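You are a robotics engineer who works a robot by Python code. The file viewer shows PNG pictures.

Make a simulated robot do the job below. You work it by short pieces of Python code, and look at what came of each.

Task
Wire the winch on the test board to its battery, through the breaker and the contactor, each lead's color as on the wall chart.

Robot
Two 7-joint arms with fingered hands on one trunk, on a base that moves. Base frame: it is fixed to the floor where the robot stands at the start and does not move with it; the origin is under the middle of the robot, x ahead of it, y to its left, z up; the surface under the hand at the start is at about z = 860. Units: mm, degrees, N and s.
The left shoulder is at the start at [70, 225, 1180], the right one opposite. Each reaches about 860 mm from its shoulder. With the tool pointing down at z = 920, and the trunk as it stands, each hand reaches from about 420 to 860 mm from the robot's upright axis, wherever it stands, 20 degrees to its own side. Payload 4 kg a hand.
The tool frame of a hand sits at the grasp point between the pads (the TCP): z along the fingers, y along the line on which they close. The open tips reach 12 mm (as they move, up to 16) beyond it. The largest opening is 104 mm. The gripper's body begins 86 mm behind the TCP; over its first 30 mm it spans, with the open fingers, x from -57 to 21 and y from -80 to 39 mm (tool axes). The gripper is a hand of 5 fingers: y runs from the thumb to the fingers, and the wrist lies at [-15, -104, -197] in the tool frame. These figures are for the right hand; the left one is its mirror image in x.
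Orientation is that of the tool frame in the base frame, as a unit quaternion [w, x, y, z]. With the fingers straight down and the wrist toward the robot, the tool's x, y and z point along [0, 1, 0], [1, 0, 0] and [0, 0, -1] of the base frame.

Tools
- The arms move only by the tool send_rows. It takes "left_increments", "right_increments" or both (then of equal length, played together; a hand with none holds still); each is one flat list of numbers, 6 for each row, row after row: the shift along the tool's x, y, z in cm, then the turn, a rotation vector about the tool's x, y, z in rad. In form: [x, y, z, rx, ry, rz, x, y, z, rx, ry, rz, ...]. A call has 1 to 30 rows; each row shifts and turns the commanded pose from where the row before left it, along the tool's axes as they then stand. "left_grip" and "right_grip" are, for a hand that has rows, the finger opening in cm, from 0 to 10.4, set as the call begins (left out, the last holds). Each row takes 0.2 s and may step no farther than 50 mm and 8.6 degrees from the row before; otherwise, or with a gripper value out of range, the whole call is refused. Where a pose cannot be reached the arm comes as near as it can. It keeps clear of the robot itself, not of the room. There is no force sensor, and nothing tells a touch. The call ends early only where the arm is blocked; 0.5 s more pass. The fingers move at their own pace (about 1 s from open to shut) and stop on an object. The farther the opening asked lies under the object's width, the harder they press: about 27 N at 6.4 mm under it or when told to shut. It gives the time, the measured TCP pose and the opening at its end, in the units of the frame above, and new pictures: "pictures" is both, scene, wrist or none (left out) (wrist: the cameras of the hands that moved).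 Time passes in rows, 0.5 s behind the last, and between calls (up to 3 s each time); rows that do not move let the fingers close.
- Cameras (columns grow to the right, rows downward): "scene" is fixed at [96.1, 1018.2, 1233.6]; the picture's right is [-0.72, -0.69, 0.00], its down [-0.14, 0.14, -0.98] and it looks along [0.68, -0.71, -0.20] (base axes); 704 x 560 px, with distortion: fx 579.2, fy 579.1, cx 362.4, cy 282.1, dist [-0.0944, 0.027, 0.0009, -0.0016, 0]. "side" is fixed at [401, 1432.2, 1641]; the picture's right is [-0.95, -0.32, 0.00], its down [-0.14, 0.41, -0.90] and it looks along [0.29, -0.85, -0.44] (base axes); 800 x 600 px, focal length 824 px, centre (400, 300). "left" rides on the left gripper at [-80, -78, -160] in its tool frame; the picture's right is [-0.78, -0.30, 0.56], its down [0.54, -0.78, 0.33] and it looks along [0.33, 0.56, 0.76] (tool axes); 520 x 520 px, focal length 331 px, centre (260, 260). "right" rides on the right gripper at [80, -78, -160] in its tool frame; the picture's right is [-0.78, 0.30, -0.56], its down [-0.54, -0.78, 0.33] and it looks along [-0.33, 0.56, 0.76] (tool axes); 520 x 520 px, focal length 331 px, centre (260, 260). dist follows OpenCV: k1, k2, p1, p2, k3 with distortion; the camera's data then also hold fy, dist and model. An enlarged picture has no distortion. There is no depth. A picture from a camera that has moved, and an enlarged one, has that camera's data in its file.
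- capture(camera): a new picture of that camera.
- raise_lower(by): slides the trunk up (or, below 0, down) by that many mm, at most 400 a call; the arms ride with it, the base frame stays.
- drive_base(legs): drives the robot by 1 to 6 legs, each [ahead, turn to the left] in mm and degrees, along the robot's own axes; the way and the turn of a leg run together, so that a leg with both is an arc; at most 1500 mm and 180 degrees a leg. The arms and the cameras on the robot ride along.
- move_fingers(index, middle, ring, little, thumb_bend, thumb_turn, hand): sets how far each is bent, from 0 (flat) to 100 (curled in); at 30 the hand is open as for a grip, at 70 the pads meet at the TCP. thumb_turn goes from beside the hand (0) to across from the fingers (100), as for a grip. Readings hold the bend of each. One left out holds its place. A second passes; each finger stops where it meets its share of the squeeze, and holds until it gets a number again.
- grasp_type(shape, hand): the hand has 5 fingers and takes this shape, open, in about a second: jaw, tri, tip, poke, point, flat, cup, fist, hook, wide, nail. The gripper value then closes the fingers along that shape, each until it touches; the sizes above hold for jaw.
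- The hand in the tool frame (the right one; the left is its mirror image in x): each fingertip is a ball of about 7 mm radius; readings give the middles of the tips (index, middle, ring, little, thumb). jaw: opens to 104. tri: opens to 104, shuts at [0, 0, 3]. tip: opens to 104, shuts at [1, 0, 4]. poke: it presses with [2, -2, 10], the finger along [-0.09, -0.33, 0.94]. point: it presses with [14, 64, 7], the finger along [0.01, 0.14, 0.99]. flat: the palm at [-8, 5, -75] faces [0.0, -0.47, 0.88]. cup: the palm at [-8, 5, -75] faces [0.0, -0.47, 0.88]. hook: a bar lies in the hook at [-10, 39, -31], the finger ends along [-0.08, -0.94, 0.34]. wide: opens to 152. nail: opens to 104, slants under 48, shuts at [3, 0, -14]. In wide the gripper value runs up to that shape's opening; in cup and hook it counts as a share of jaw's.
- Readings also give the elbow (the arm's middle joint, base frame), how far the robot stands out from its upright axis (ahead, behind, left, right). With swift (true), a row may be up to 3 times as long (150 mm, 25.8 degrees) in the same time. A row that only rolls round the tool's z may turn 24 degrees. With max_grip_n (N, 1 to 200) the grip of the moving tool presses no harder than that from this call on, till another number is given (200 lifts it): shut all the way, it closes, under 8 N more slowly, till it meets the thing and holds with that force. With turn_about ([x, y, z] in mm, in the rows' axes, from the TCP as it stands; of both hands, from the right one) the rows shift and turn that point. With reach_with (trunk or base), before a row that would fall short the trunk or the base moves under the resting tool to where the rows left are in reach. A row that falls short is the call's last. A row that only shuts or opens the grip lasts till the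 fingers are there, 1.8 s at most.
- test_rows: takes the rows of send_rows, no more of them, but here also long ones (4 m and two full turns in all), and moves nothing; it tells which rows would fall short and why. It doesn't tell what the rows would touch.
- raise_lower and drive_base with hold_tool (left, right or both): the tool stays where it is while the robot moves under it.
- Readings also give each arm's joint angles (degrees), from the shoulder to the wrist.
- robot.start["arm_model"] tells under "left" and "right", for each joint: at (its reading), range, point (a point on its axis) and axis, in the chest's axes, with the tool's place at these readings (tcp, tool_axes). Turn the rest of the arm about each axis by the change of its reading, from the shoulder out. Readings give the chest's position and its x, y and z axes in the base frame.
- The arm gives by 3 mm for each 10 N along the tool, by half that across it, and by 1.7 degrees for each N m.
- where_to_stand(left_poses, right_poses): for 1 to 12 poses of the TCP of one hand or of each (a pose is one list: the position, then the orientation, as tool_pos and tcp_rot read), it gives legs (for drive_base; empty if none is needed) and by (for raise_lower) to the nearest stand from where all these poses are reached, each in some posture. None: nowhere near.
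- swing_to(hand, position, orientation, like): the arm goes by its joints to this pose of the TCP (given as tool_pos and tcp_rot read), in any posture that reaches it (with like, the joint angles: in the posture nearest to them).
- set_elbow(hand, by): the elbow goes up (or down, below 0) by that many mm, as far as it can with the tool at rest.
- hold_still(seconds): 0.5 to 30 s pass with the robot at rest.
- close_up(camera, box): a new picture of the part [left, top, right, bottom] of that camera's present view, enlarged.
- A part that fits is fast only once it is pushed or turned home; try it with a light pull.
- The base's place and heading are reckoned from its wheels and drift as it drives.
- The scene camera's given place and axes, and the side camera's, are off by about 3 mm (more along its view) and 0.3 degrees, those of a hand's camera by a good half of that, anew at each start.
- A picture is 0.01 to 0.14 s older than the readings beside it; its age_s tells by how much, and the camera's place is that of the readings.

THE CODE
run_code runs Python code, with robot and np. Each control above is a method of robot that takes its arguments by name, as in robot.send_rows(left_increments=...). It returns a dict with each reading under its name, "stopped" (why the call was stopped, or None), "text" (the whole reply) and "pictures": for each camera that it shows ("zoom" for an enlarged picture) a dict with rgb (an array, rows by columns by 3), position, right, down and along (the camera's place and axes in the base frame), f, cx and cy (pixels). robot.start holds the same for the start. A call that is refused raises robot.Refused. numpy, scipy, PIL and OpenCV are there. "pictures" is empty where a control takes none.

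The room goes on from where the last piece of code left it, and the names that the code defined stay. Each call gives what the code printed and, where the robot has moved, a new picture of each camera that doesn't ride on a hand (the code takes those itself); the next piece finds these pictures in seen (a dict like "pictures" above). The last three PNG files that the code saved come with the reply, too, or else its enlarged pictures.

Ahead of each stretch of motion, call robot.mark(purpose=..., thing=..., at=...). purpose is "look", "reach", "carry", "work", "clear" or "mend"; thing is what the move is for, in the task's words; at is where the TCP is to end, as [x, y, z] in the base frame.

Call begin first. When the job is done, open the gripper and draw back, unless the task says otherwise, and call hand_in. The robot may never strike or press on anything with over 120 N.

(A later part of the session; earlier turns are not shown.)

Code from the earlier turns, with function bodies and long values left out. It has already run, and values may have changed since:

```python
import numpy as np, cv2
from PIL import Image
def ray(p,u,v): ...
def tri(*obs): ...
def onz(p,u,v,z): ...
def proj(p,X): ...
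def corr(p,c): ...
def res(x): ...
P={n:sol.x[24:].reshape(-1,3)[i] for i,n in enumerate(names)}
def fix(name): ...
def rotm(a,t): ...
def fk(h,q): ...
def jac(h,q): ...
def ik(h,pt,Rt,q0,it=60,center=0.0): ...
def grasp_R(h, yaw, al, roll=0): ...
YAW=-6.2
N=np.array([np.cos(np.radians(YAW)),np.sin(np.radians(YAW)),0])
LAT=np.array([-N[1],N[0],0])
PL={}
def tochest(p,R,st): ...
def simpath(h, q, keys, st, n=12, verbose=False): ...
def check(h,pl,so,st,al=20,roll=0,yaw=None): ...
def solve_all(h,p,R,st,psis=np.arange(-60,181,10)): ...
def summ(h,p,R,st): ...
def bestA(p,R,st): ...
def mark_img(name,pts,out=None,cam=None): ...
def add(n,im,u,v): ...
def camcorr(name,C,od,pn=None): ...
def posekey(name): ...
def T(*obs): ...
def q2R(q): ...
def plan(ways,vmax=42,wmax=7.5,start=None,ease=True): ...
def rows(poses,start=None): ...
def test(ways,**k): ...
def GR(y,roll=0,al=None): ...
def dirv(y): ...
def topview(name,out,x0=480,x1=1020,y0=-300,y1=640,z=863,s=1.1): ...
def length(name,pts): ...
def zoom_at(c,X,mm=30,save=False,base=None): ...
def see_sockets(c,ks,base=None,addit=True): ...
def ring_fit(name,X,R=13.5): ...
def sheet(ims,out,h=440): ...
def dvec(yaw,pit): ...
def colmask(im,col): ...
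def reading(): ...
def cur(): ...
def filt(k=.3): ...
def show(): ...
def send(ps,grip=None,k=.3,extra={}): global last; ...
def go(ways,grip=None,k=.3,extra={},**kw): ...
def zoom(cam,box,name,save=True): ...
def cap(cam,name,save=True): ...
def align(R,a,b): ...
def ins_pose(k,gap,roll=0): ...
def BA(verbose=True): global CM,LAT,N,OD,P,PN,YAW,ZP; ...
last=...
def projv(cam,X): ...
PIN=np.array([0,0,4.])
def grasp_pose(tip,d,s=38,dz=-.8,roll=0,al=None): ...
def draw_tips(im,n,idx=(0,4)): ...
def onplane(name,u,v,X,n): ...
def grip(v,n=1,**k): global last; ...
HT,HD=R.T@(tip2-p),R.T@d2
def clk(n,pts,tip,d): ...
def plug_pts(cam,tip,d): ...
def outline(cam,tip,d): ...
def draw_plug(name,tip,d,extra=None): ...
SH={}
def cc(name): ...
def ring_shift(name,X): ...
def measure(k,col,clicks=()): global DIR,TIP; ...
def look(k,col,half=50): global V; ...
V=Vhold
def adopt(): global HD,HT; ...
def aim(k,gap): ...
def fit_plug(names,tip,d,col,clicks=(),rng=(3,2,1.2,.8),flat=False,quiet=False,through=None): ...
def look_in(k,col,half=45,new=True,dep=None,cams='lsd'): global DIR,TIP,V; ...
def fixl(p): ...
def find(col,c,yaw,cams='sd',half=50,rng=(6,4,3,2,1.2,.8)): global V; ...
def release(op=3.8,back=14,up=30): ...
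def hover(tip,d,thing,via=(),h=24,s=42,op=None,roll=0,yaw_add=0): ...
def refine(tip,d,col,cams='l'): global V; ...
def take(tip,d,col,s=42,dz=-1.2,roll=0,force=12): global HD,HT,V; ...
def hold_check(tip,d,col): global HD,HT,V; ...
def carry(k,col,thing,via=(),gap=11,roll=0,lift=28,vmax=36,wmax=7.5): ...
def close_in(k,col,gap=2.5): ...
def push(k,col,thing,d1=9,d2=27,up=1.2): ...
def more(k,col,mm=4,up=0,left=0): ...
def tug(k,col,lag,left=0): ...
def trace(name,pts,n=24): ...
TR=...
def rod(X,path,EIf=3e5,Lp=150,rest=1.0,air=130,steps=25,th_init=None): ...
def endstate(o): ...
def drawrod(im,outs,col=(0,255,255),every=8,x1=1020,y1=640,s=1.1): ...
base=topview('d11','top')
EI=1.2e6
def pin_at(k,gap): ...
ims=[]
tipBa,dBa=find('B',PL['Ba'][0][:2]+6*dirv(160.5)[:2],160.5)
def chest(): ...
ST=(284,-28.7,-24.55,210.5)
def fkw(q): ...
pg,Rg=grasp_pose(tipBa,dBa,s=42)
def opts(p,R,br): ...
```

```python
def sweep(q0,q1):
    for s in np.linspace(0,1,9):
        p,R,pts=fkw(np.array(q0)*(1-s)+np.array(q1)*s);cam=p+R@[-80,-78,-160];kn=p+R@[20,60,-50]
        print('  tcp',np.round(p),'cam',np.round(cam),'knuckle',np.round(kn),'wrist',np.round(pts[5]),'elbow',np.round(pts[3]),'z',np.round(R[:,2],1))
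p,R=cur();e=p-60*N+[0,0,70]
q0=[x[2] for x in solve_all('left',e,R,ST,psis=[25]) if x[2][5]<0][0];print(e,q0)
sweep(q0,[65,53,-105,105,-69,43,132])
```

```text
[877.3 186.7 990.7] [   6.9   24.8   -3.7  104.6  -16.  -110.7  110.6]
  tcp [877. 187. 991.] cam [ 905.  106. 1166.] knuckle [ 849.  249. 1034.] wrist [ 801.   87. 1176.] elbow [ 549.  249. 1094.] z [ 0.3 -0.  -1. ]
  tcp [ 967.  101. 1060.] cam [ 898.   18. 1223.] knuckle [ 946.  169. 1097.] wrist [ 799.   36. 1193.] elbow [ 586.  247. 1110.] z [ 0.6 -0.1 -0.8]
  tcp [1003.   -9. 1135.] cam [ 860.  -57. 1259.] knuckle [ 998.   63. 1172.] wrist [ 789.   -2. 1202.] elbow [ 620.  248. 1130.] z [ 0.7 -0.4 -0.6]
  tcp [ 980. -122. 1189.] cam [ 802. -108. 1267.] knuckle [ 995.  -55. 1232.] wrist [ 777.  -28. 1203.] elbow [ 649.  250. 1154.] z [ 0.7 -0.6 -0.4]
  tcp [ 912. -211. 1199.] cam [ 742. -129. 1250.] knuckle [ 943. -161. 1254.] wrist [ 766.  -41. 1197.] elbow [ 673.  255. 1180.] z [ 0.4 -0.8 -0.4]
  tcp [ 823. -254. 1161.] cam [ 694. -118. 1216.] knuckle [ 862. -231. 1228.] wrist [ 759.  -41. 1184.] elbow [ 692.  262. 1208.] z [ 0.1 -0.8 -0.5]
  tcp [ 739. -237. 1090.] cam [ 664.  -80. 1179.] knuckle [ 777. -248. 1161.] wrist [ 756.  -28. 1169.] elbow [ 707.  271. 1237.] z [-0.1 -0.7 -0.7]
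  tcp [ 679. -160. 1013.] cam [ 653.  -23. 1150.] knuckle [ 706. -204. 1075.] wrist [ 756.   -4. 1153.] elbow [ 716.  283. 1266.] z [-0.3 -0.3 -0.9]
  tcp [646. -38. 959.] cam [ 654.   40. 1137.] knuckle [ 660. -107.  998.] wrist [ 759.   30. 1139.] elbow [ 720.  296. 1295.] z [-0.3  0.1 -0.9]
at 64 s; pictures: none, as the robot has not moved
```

```python
pB=pg+[0,0,75];qB=[x[2] for x in solve_all('left',pB,Rg,ST,psis=[100]) if x[2][5]>0][0];print(qB)
for pos,yw in [((780,80,975),-80),((730,30,965),-110),((690,0,960),-140),((670,-20,955),-165)]:
    for psi in (40,60,80):
        o=[x[2] for x in solve_all('left',np.array(pos,float),GR(yw),ST,psis=[psi]) if x[2][5]<0]
        if not o:continue
        T_=np.array([fkw(o[0]*(1-s)+qB*s)[0] for s in np.linspace(0,1,21)])
        print(pos,yw,psi,np.round(o[0]),'len',round(np.linalg.norm(np.diff(T_,axis=0),axis=1).sum()),'min',np.round(T_.min(0)),'max',np.round(T_.max(0)))
```

```text
[  63.2   51.5 -104.4  103.3  -69.2   42.1  130.7]
(780, 80, 975) -80 40 [-23.  34.  -0. 127.   9. -62.  65.] len 701 min [ 625. -233.  948.] max [ 825.   80. 1116.]
(780, 80, 975) -80 60 [-21.  51. -12. 127.   7. -60.  86.] len 564 min [ 630. -188.  948.] max [ 807.   80. 1070.]
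(780, 80, 975) -80 80 [ -8.  67. -33. 127.   4. -58. 107.] len 444 min [ 635. -145.  948.] max [ 794.   80. 1035.]
(730, 30, 965) -110 40 [-24.  33.  -1. 126.  30. -55.  31.] len 643 min [ 620. -232.  948.] max [ 788.   30. 1106.]
(730, 30, 965) -110 60 [-21.  50. -13. 126.  25. -46.  52.] len 503 min [ 622. -187.  948.] max [ 765.   30. 1064.]
(730, 30, 965) -110 80 [ -8.  66. -34. 126.  14. -40.  77.] len 372 min [ 628. -141.  948.] max [ 746.   30. 1029.]
(690, 0, 960) -140 40 [-18.  34.  -4. 121.  53. -61.  -4.] len 619 min [ 629. -231.  948.] max [ 786.    0. 1092.]
(690, 0, 960) -140 60 [-14.  51. -17. 121.  54. -46.  10.] len 491 min [ 629. -189.  948.] max [ 762.    0. 1059.]
(690, 0, 960) -140 80 [  2.  66. -42. 121.  50. -32.  27.] len 366 min [ 630. -145.  948.] max [ 736.    0. 1033.]
(670, -20, 955) -165 40 [ -8.  35. -11. 114.  65. -72. -25.] len 622 min [ 639. -230.  948.] max [ 807.  -20. 1077.]
(670, -20, 955) -165 60 [ -0.  50. -28. 114.  73. -56. -18.] len 510 min [ 639. -191.  948.] max [ 784.  -20. 1047.]
(670, -20, 955) -165 80 [ 19.  62. -56. 114.  79. -39. -12.] len 406 min [ 638. -155.  948.] max [ 761.  -20. 1029.]
at 64 s; pictures: none, as the robot has not moved
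```

```python
pb=np.array([622,-101,950.])
for psiA in (40,80,110):
  qA=[x[2] for x in solve_all('left',pb,GR(160),ST,psis=[psiA]) if x[2][5]<0][0];print(np.round(qA))
  for pos,yw in [((860,35,990),-6),((780,0,985),40),((700,-50,970),100),((640,-90,960),150)]:
    o=[x[2] for x in solve_all('left',np.array(pos,float),GR(yw),ST,psis=[110]) if x[2][5]>0]
    if not o:continue
    T_=np.array([fkw(o[0]*(1-s)+qA*s)[0] for s in np.linspace(0,1,21)])
    print('  ',pos,yw,np.round(o[0]),'len',round(np.linalg.norm(np.diff(T_,axis=0),axis=1).sum()),'min',np.round(T_.min(0)),'max',np.round(T_.max(0)))
ims=[]
# finish of the all-anticlockwise option, for comparison
for X,path in [(TR['B'],[((700,20),150),((760,30),194),(pin_at('CB',25),194),(pin_at('CB',-20),194)]),(TR['B'],[((600,-20),100),((590,-160),194),(pin_at('MB',25),194),(pin_at('MB',-20),194)]),
   (TR['B'][::-1],[((620,-170),100),((680,-190),194),(pin_at('MB',25),194),(pin_at('MB',-20),194)]),(TR['B'][::-1],[((700,-150),100),((800,-100),194),(pin_at('CB',25),194),(pin_at('CB',-20),194)])]:
    o=rod(X,path,EI,60,1,steps=12);print(endstate(o[-1]));ims.append(drawrod(base.copy(),o,every=4)[:,330:])
Image.fromarray(np.vstack([np.hstack(ims[:2]),np.hstack(ims[2:])])).save('top.png')
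```

```text
[ 14.  26. -34. 103.  69. -86. -41.]
   (860, 35, 990) -6 [  80.   37. -117.   99. -123.   97.    8.] len 1083 min [ 622. -331.  939.] max [ 860.   35. 1147.]
   (780, 0, 985) 40 [  79.   25. -114.   86.  -89.  101.   45.] len 1016 min [ 593. -363.  941.] max [ 799.    0. 1128.]
   (700, -50, 970) 100 [  77.   27. -114.   80.  -59.   80.   85.] len 799 min [ 622. -350.  939.] max [ 787.  -50. 1084.]
   (640, -90, 960) 150 [  76.   39. -118.   99.  -57.   41.  123.] len 611 min [ 622. -301.  941.] max [ 772.  -90. 1057.]
[ 44.  44. -79. 103.  91. -54. -35.]
   (860, 35, 990) -6 [  80.   37. -117.   99. -123.   97.    8.] len 847 min [ 622. -266.  939.] max [ 860.   35. 1075.]
   (780, 0, 985) 40 [  79.   25. -114.   86.  -89.  101.   45.] len 798 min [ 608. -296.  940.] max [ 780.    0. 1075.]
   (700, -50, 970) 100 [  77.   27. -114.   80.  -59.   80.   85.] len 625 min [ 622. -286.  937.] max [ 767.  -50. 1049.]
   (640, -90, 960) 150 [  76.   39. -118.   99.  -57.   41.  123.] len 447 min [ 622. -236.  936.] max [ 747.  -90. 1019.]
[  74.   40. -119.  103.  116.  -31.  -43.]
   (860, 35, 990) -6 [  80.   37. -117.   99. -123.   97.    8.] len 756 min [ 611. -238.  941.] max [ 860.   35. 1057.]
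   (780, 0, 985) 40 [  79.   25. -114.   86.  -89.  101.   45.] len 712 min [ 602. -269.  943.] max [ 780.    0. 1067.]
   (700, -50, 970) 100 [  77.   27. -114.   80.  -59.   80.   85.] len 554 min [ 622. -263.  941.] max [ 743.  -50. 1048.]
   (640, -90, 960) 150 [  76.   39. -118.   99.  -57.   41.  123.] len 354 min [ 622. -207.  940.] max [ 716.  -90. 1010.]
(array([692., -84.]), -141)
(array([ 603., -173.]), -154)
(array([661., -59.]), -178)
(array([764., -25.]), -152)
at 64 s; pictures: top.png
```

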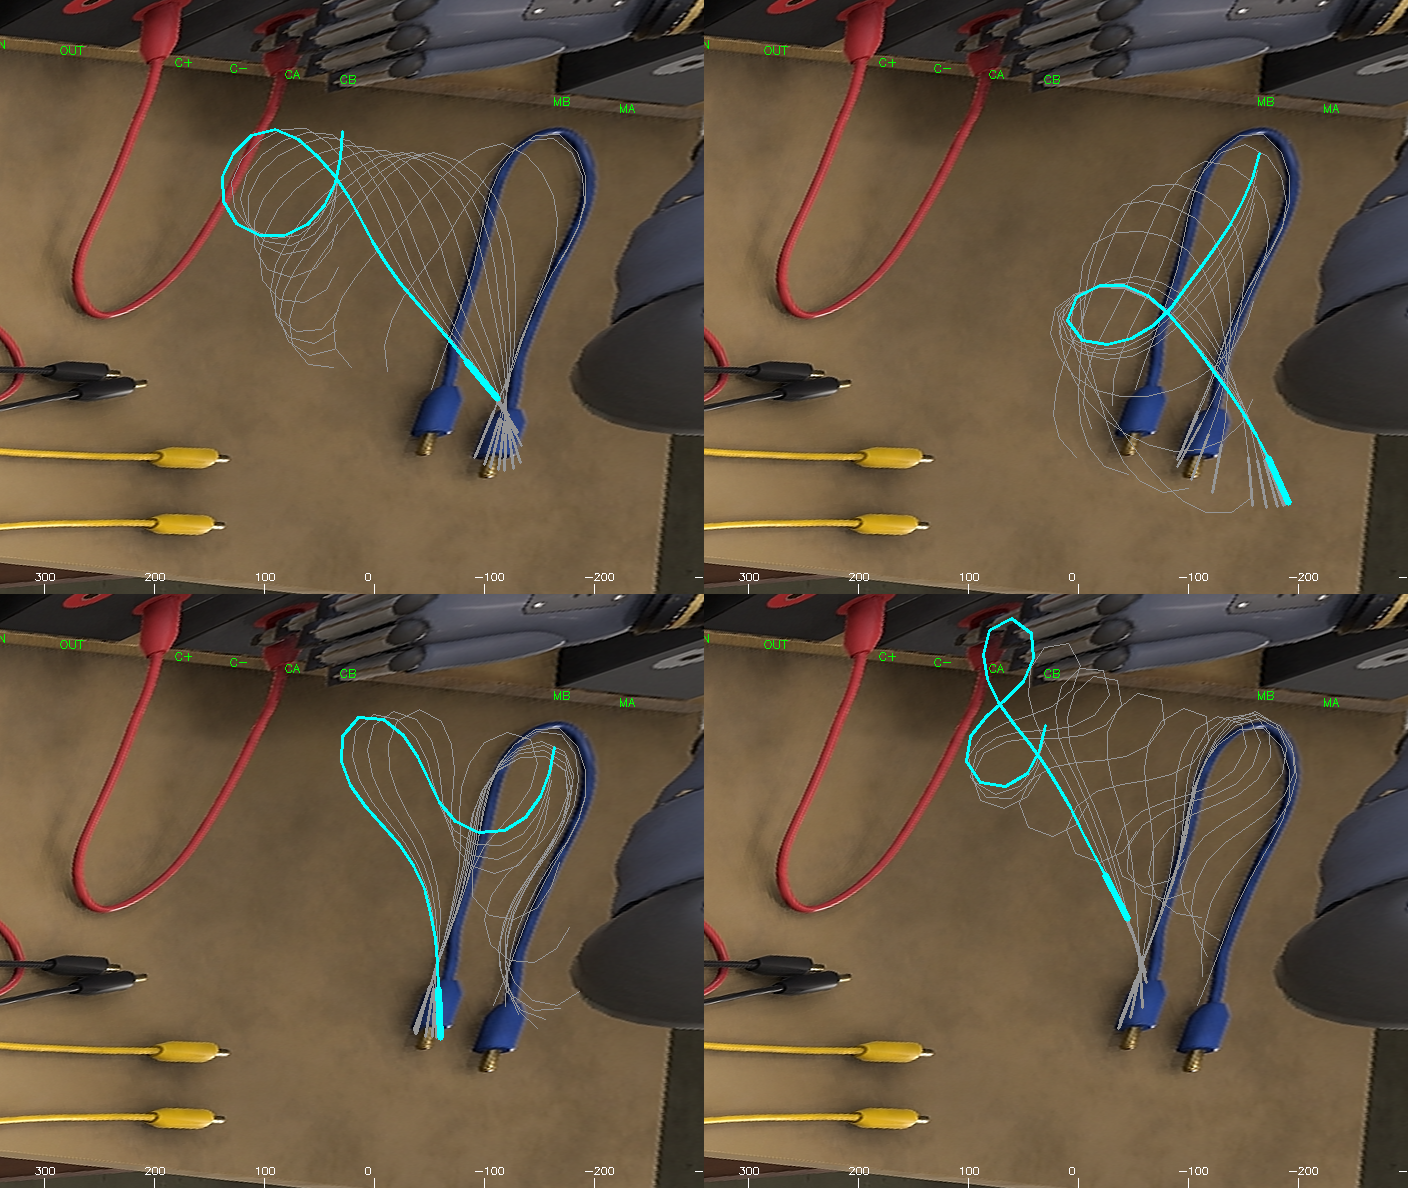

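```python
ims=[];E=[(pin_at('CB',25),194),(pin_at('CB',-20),194)]
for via in [[((600,-110),100),((640,-70),194)],[((620,-170),100),((700,-170),194)],[((640,-100),100),((690,0),194)],[((620,-170),100),((680,-190),194),((830,-120),194)]]:
    o=rod(TR['B'][::-1],via+E,EI,60,1,steps=12);print(endstate(o[-1]));ims.append(drawrod(base.copy(),o,every=6)[:,330:])
Image.fromarray(np.vstack([np.hstack(ims[:2]),np.hstack(ims[2:])])).save('top.png')
```

```text
(array([706.,  -1.]), -125)
(array([767., -12.]), -148)
(array([697.,  -3.]), -124)
(array([736., -13.]), -118)
at 64 s; pictures: top.png
```

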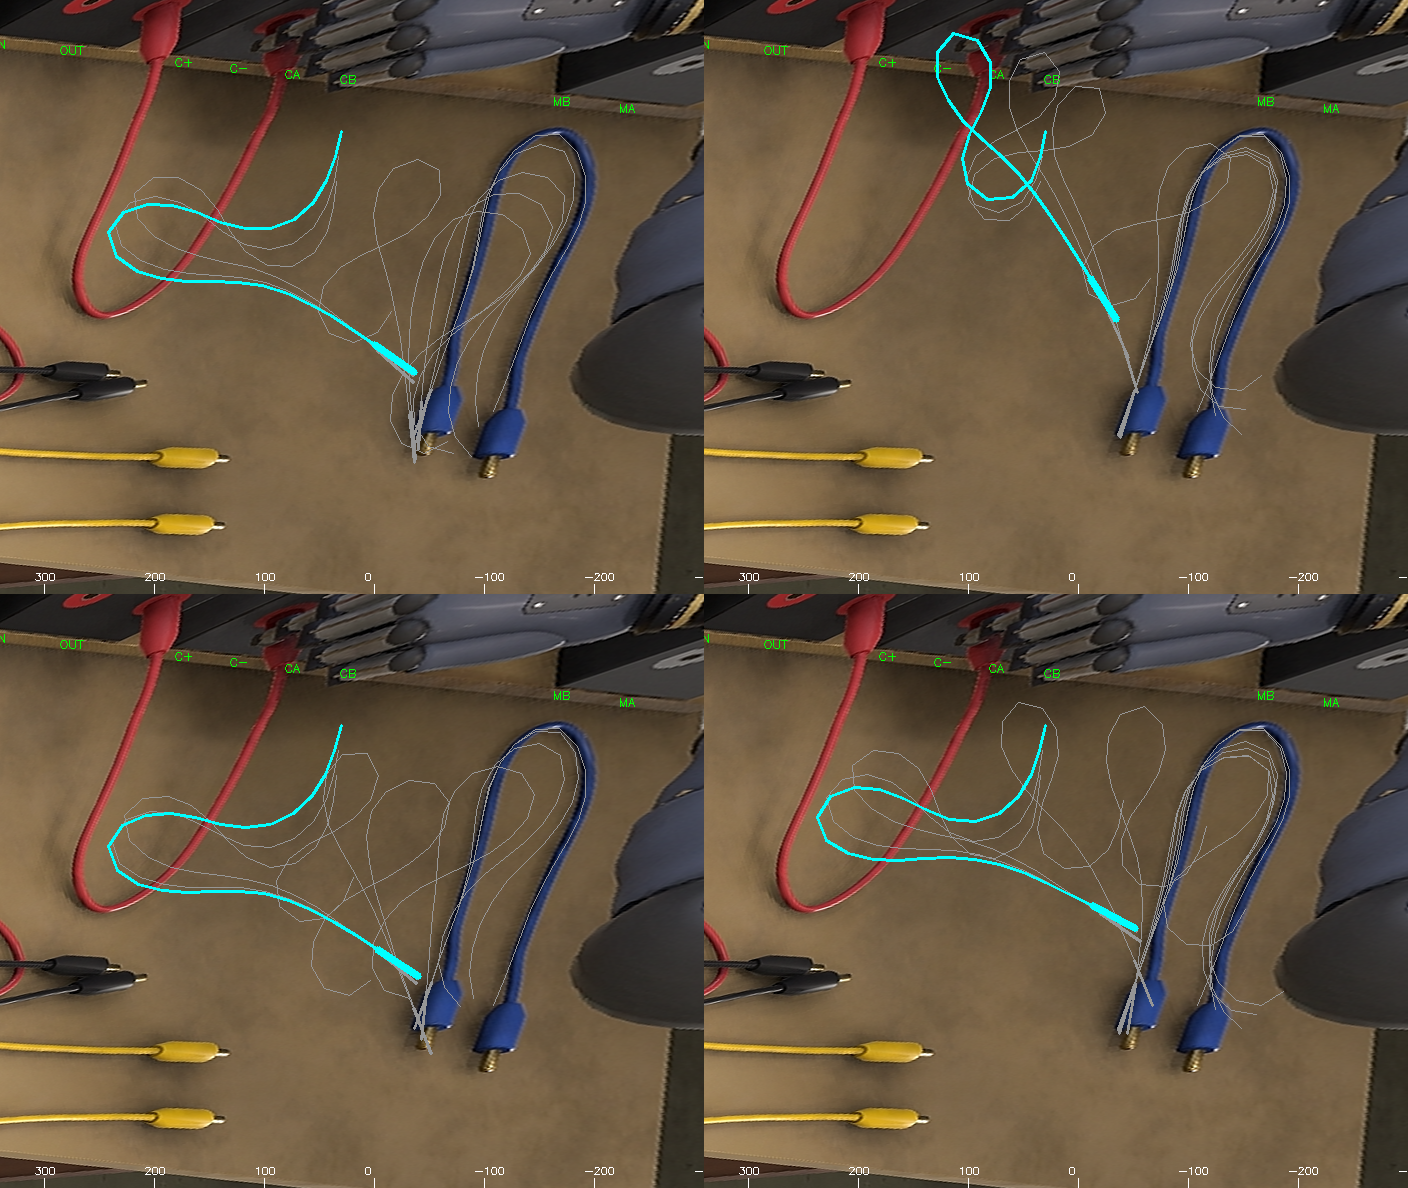

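```python
tip,d=find('B',PL['Bb'][0][:2]+6*dirv(160.5)[:2],160.5)
def ypose(pos,yaw,roll=0):return (np.array(pos,float),GR(yaw,roll))
release()
ok=hover(tip,d,"blue lead's first plug",via=[ypose((760,30,975),-105)])
if ok:
    look_in('C+','R',dep=20,cams='sd');Image.open('fit.png').save('b.png');tip,d=refine(tip,d,'B')
```

```text
tip [583.9 -86.  869.8] yaw 159.7 pitch 0.0 inliers {'s202': 66, 'd203': 76}
tcp [924.6 181.1 951.2] open 40.2 q [15.0, 30.7, -14.8, 89.1, -7.1, -103.1, 120.7] elbow [593.0, 260.1, 1118.8] chest z 1390.5 stopped None
  reading - aim [ 1.6 -0.9  0.5] [ 0.1  0.  -0.1]
tcp [624.2 -99.8 897. ] open 40.2 q [35.2, 38.9, -72.4, 93.7, 88.7, -56.0, -42.8] elbow [667.4, 257.1, 1177.8] chest z 1391.2 stopped None
  reading - aim [-0.4  1.2  0.2] [0.3 0.3 0.3]
tip [978.7 171.8 915.6] yaw -6.0 pitch -1.0 inliers {'s204': 38, 'd205': 47}
depth 19.6; yaw off -0.1 pitch -1.0 in hand [ 217.2 -378.2  -99.3]
tip [584.5 -88.2 869.8] yaw 160.8 pitch -0.0 inliers {'l206': 76}
moved by [ 0.6 -2.3  0. ]
at 72 s; pictures: scene, side, b.png, fit.png
```

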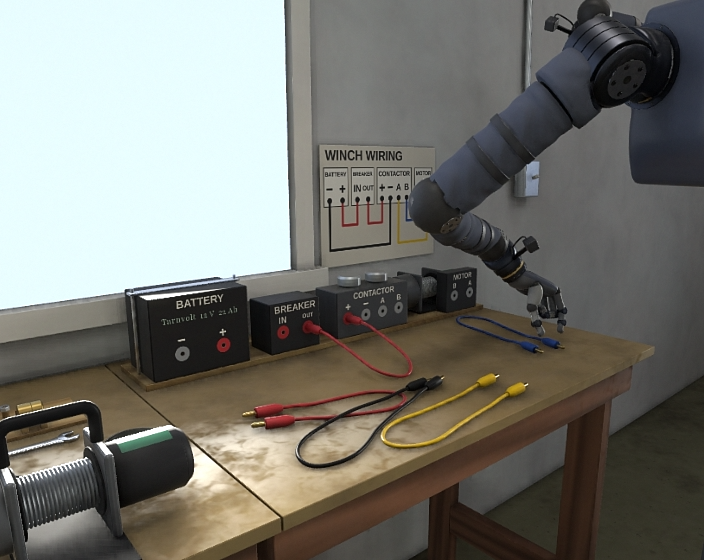

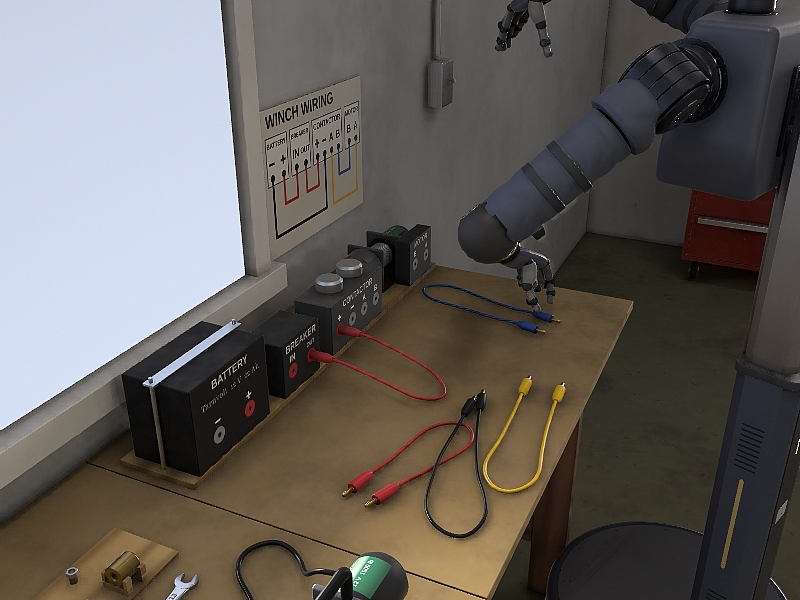

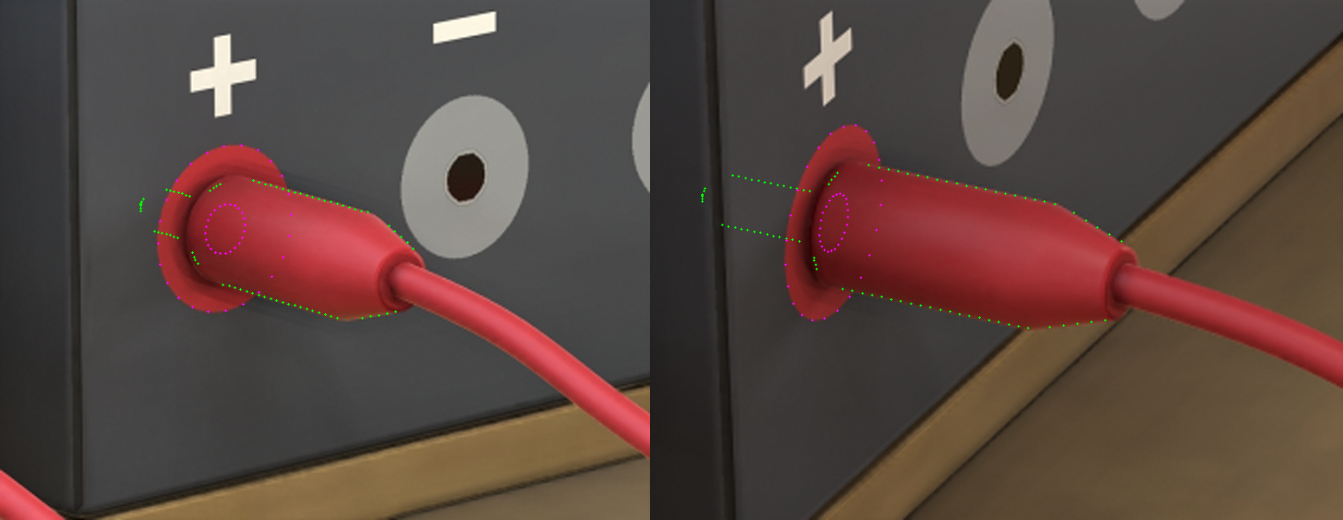

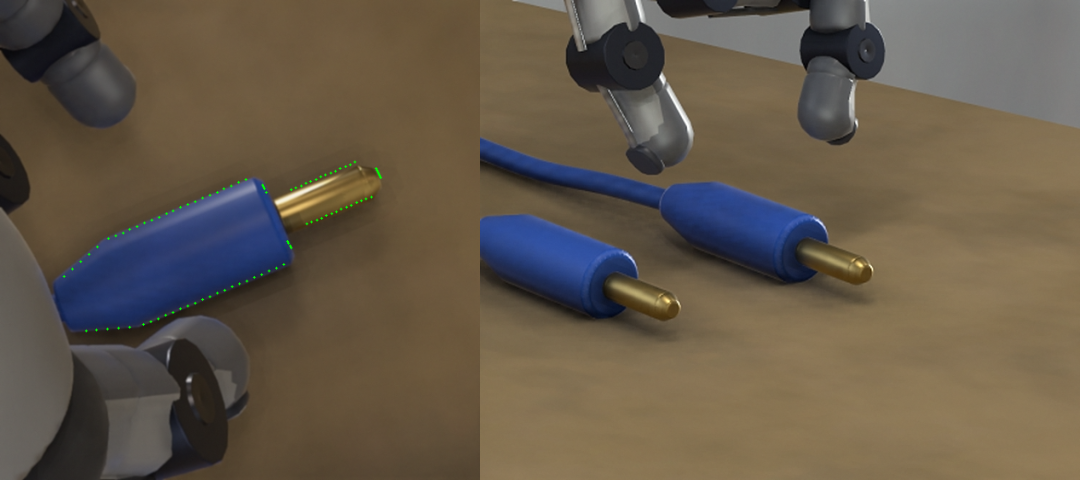

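```python
def take(tip,d,col,s=42,dz=-1.0,roll=0,force=12):
    pg,Rg=grasp_pose(tip,d,s=s,dz=dz,roll=roll)
    go([(pg,Rg)],vmax=12,k=.2);p,R=cur()
    send([(p,R),(p+[0,0,.5],R),(p+[0,0,1.0],R)],grip=0.0,k=.15,extra=dict(max_grip_n=force));hold_check(tip,d,col)
take(tip,d,'B')
```

```text
tcp [ 626.5 -101.4  873. ] open 40.2 q [33.6, 37.0, -72.4, 89.4, 88.6, -54.2, -46.1] elbow [657.3, 247.8, 1163.7] chest z 1391.1 stopped None
  reading - aim [1.  1.1 0.4] [-0.2  0.  -0.3]
tcp [ 624.8 -102.6  874.5] open 14.3 q [33.5, 37.1, -72.5, 89.8, 88.4, -54.1, -45.7] elbow [661.6, 249.5, 1166.0] chest z 1391.1 stopped None
  reading - aim [-0.9 -0.3  0.9] [-0.2 -0.2 -0.3]
[[-1.7, 9.3, 2.8], [8.2, -4.4, -54.0], [23.7, -7.0, -63.4], [35.8, -7.5, -68.5], [0.4, -16.5, 1.3]] [68.0, 98.0, 100.0, 100.0, 63.0, 100.0] 76.0
tip [584.1 -85.  869.8] yaw 156.4 pitch -0.0 inliers {'l208': 58}
in hand [-40.9  -2.6  19.1] [-93.7  -7.5  34. ]
at 76 s; pictures: scene, side, fit.png
```

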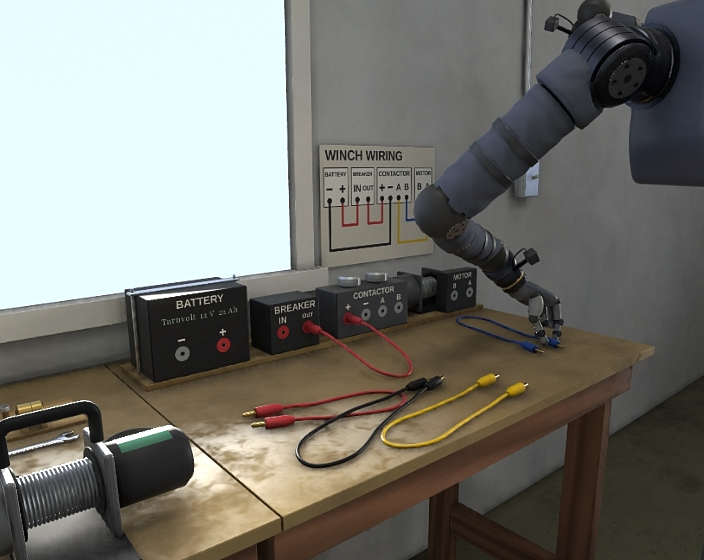

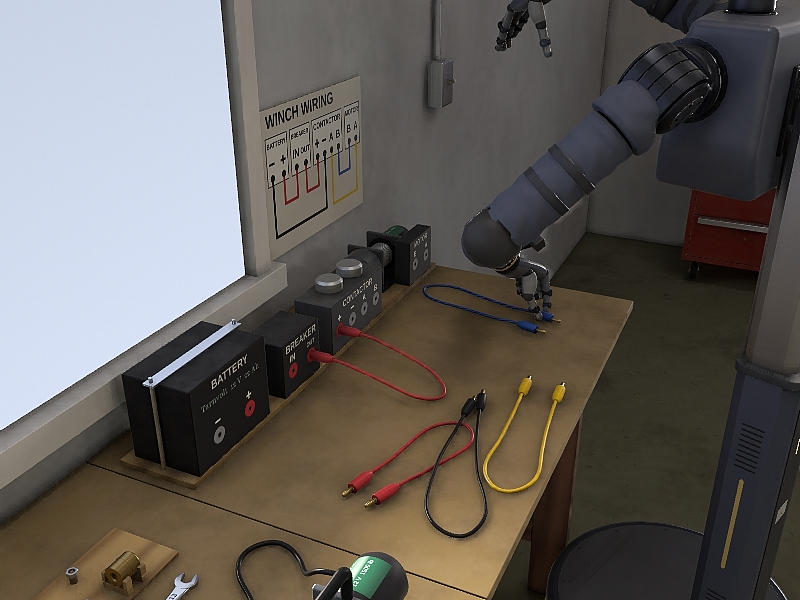

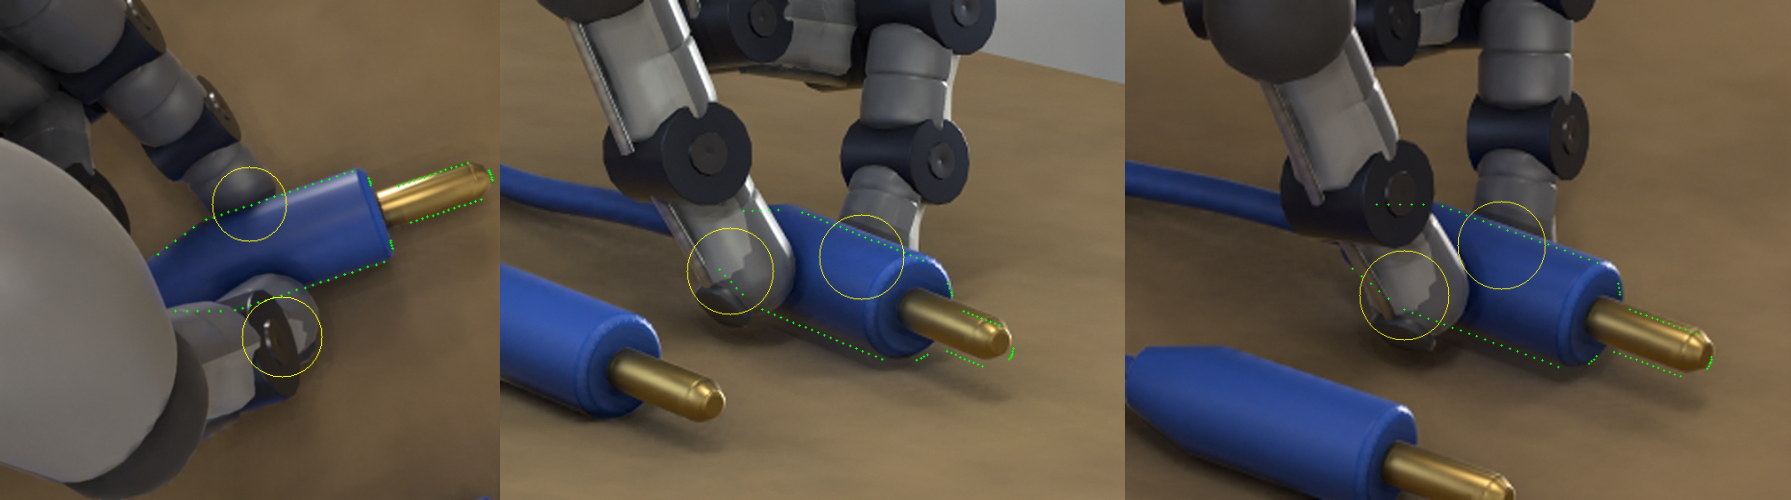

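```python
def presag(deg=3.5):
    global HT,HD
    Q=rotm([0,1,0],np.radians(-deg));a=Q@HD
    if a[2]>HD[2]:Q=Q.T
    HT=PIN+Q@(HT-PIN)-[0,0,1.0];HD=Q@HD
presag();print(HT,HD*100)
ok=carry('CB','B','blue lead to contactor B',via=[ypose((604,-108,945),-110),ypose((645,-68,950),-22)],roll=-8,lift=35,wmax=8.2)
zoom('side',[200,230,640,560],'d11',save=False);topview('d11','top')
```

```text
[-41.7  -2.6  15.5] [-95.6  -7.5  28.2]
33 rows
tcp [886.7  29.6 919.1] open 13.4 q [17.4, 4.1, -8.4, 83.5, -26.8, -102.5, 120.5] elbow [553.1, 117.9, 1079.0] chest z 1391.0 stopped None
  reading - aim [-2.  -0.3  0.1] [ 0.4  0.1 -0. ]
[[-1.8, 10.8, 3.4], [8.8, -1.8, -59.5], [25.4, -5.1, -66.2], [37.6, -4.3, -70.1], [-1.2, -14.3, 2.3]] 83.8
ring shifts [([0.7, -0.7], 0.31), ([-0.2, 0.0], 0.5), ([0.0, 0.0], 0.45)]
tip [933.4  22.3 920.3] yaw -4.4 pitch 6.7 inliers {'l211': 55, 's212': 56, 'd213': 58}
tip to socket: along -10.1 left -3.2 up 4.4; yaw off 1.5 pitch 6.7 in hand [-43.9  -6.3  12.1] [-98.4  -6.4  16.7]
at 84 s; pictures: scene, side, fit.png, top.png
```

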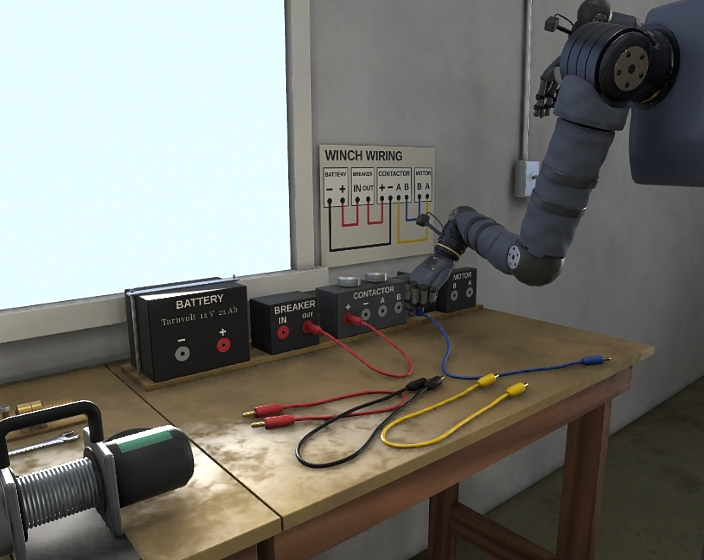

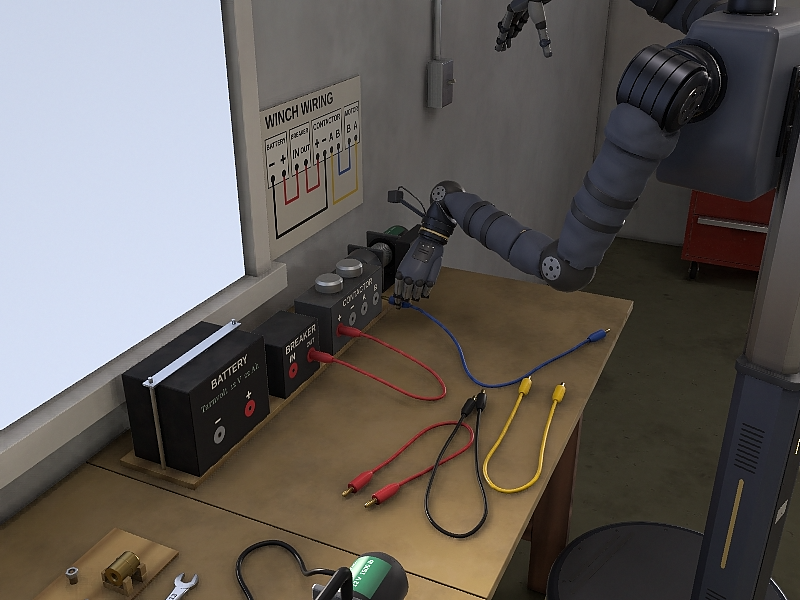

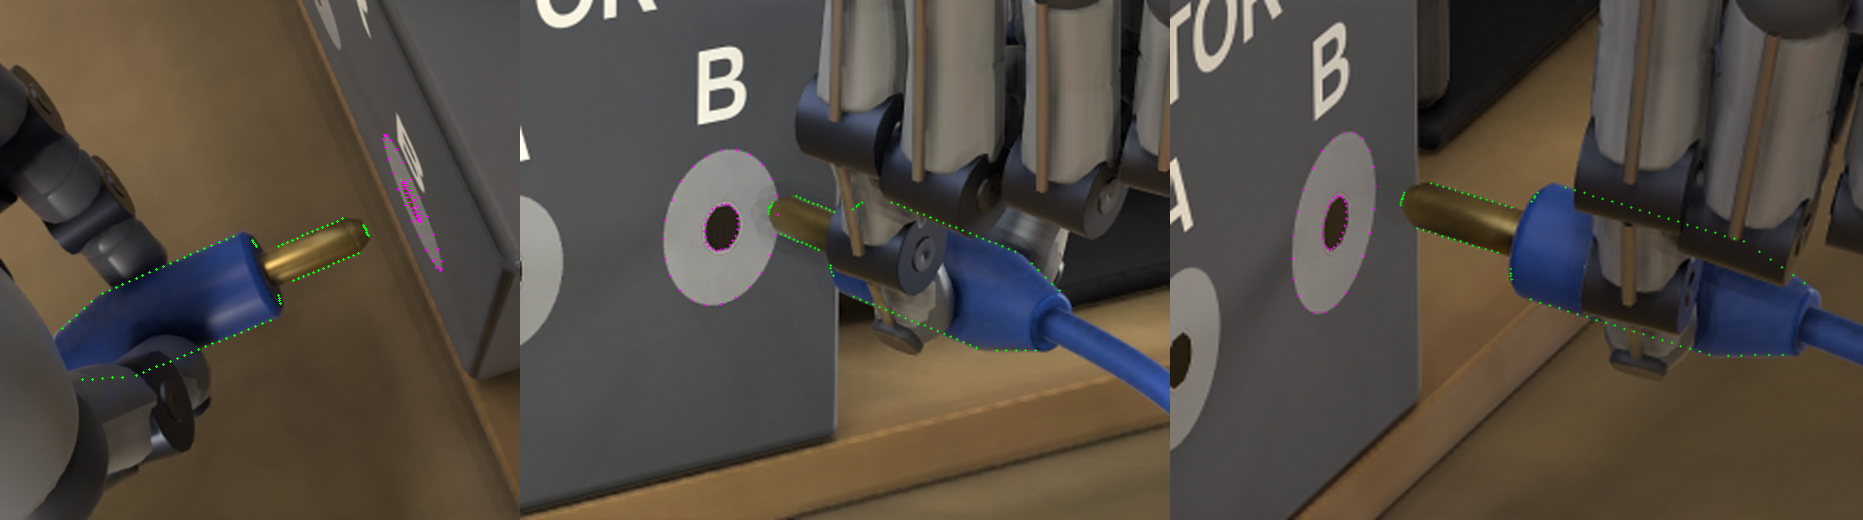

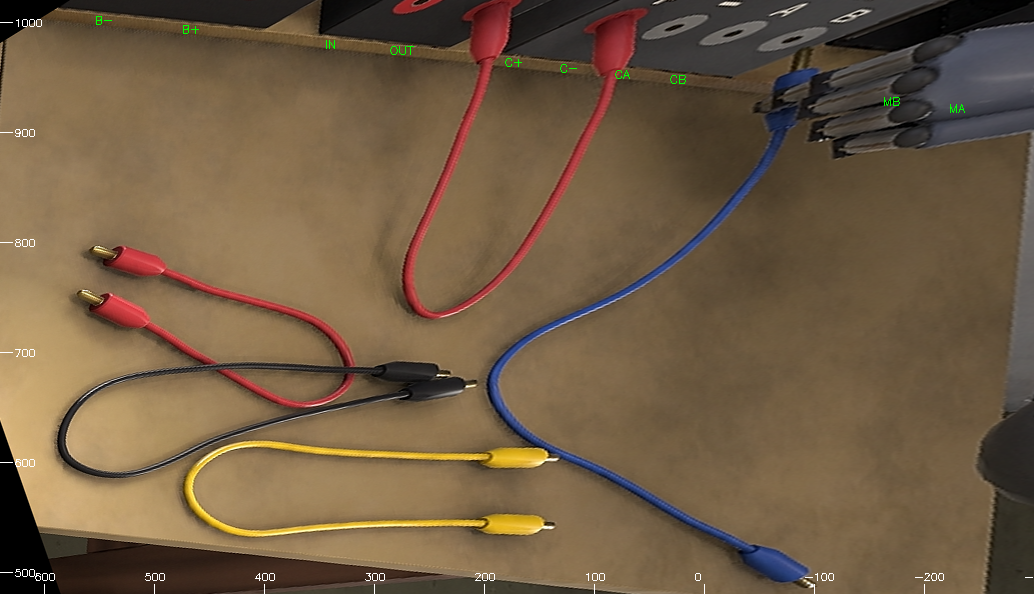

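```python
close_in('CB','B')
```

```text
tcp [896.6  32.5 919.9] open 13.4 q [22.0, 4.7, -7.0, 78.2, -23.9, -105.3, 115.0] elbow [582.1, 110.3, 1089.6] chest z 1389.9 stopped None
  reading - aim [ 0.2 -0.8 -0.1] [-0.2  0.1 -0.1]
[[-1.8, 10.8, 3.4], [8.8, -1.8, -59.5], [25.4, -5.1, -66.2], [37.6, -4.3, -70.1], [-1.2, -14.3, 2.3]] 85.0
ring shifts [([-4.0, 4.0], 0.09), ([-0.2, 0.0], 0.4), ([0.0, 0.0], 0.39)]
tip [941.7  26.1 916.5] yaw -6.0 pitch 0.7 inliers {'l214': 47, 's215': 45, 'd216': 60}
tip to socket: along -2.4 left 1.4 up 0.6; yaw off -0.1 pitch 0.7 in hand [-44.3  -5.   11.4] [-98.6  -6.7  15.5]
at 85 s; pictures: scene, side, fit.png
```

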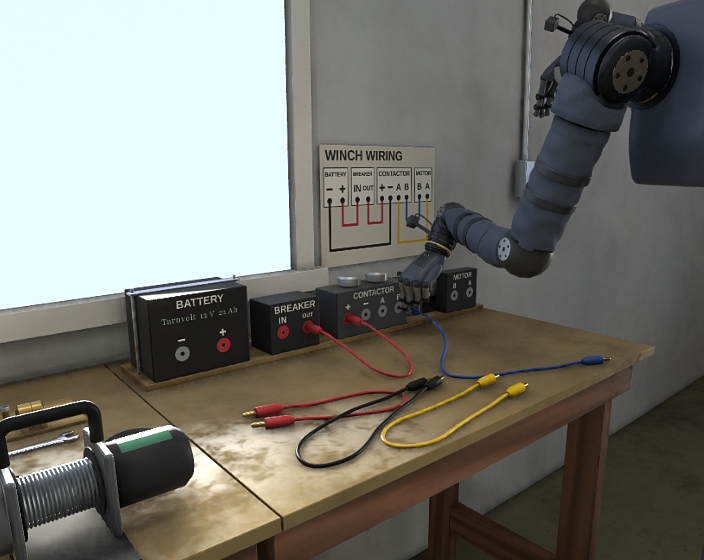

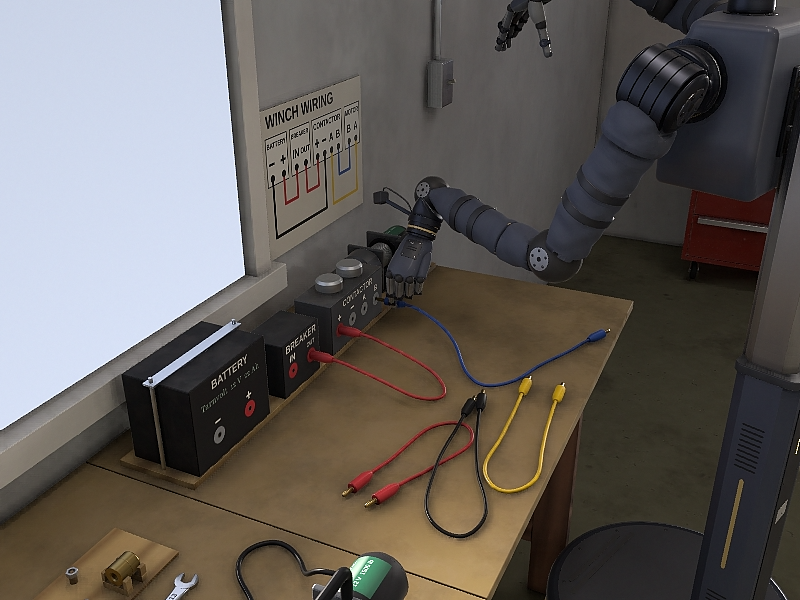

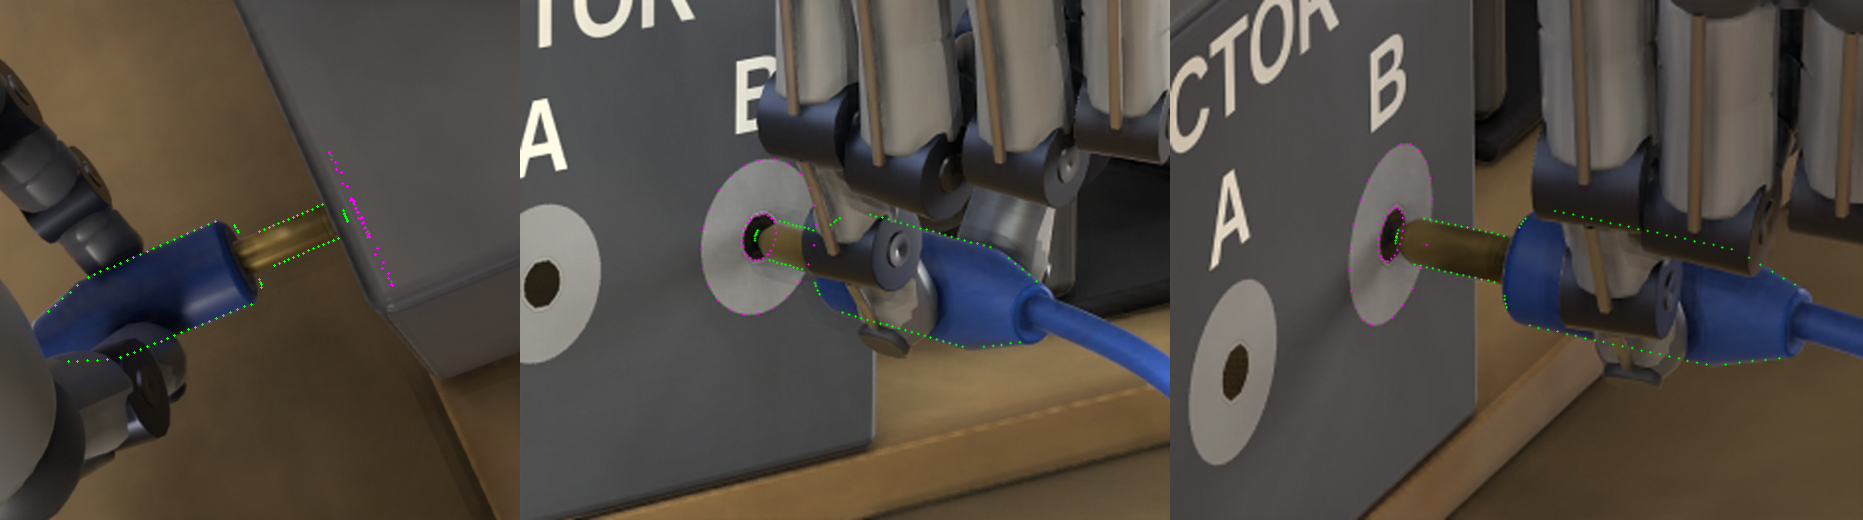

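```python
LS={'CB':SH['l211']}
def measure(k,col,clicks=()):
    global TIP,DIR
    p,R=cur();sh=[ring_shift(n,P[k]) for n in V];print('ring shifts',sh)
    for n,s in zip(V,sh):
        if s[1]<.2:
            SH.pop(n)
            if n[0]=='l' and k in LS:SH[n]=LS[k]
        elif n[0]=='l':LS[k]=SH[n]
    TIP,DIR=fit_plug(V,p+R@HT,R@HD,col,clicks=clicks,rng=(4,3,2,1.2,.8));sheet([draw_plug(n,TIP,DIR,P[k]) for n in V],'fit',520)
    e=TIP-P[k];print('tip to socket: along %.1f left %.1f up %.1f; yaw off %.1f pitch %.1f'%(e@N,e@LAT,e[2],np.degrees(np.arcsin(DIR@LAT)),np.degrees(np.arcsin(DIR[2]))),'in hand',R.T@(TIP-p),R.T@DIR*100)
measure('CB','B')
```

```text
ring shifts [([-4.0, 4.0], 0.09), ([-0.2, 0.0], 0.4), ([0.0, 0.0], 0.39)]
tip [941.8  25.6 916.2] yaw -6.2 pitch 0.5 inliers {'l214': 46, 's215': 49, 'd216': 60}
tip to socket: along -2.2 left 1.0 up 0.3; yaw off -0.3 pitch 0.5 in hand [-44.4  -5.4  11.7] [-98.5  -7.   15.9]
at 85 s; pictures: fit.png
```

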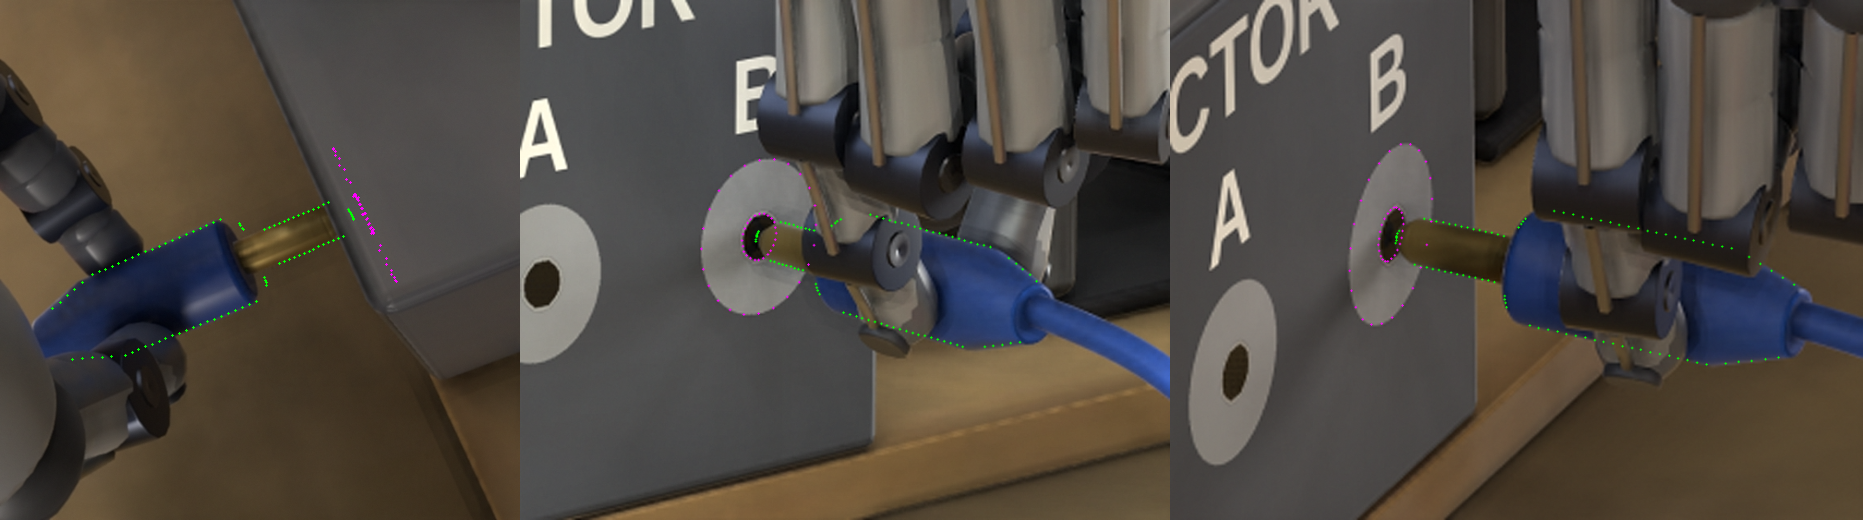

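```python
lag=push('CB','B','blue lead into contactor B',d2=31.5)
```

```text
tcp [905.   31.9 920.9] open 13.4 q [24.4, 4.5, -6.8, 74.5, -24.1, -104.9, 115.3] elbow [590.4, 104.0, 1098.4] chest z 1389.5 stopped None
  reading - aim [-2.4  0.9  0.8] [0.3 0.2 0.3]
lag 2.8
tcp [922.   30.4 920.7] open 9.0 q [27.9, 4.5, -6.1, 68.9, -23.7, -103.1, 115.2] elbow [606.3, 96.0, 1108.6] chest z 1390.1 stopped None
  reading - aim [-7.8  1.7 -0.6] [0.3 0.7 0.6]
lag 8.2
[[-0.7, 11.1, 3.5], [8.9, -2.4, -57.6], [25.0, -3.8, -64.4], [37.6, -4.3, -70.1], [2.3, -13.0, 2.1]] 87.3
tip [963.9  22.1 916.1] yaw -6.7 pitch 0.7 inliers {'l217': 11, 's218': 28, 'd219': 20}
depth 20.2; yaw off -0.8 pitch 0.7 in hand [-33.1  -4.8  10.9]
at 87 s; pictures: scene, side, fit.png
```

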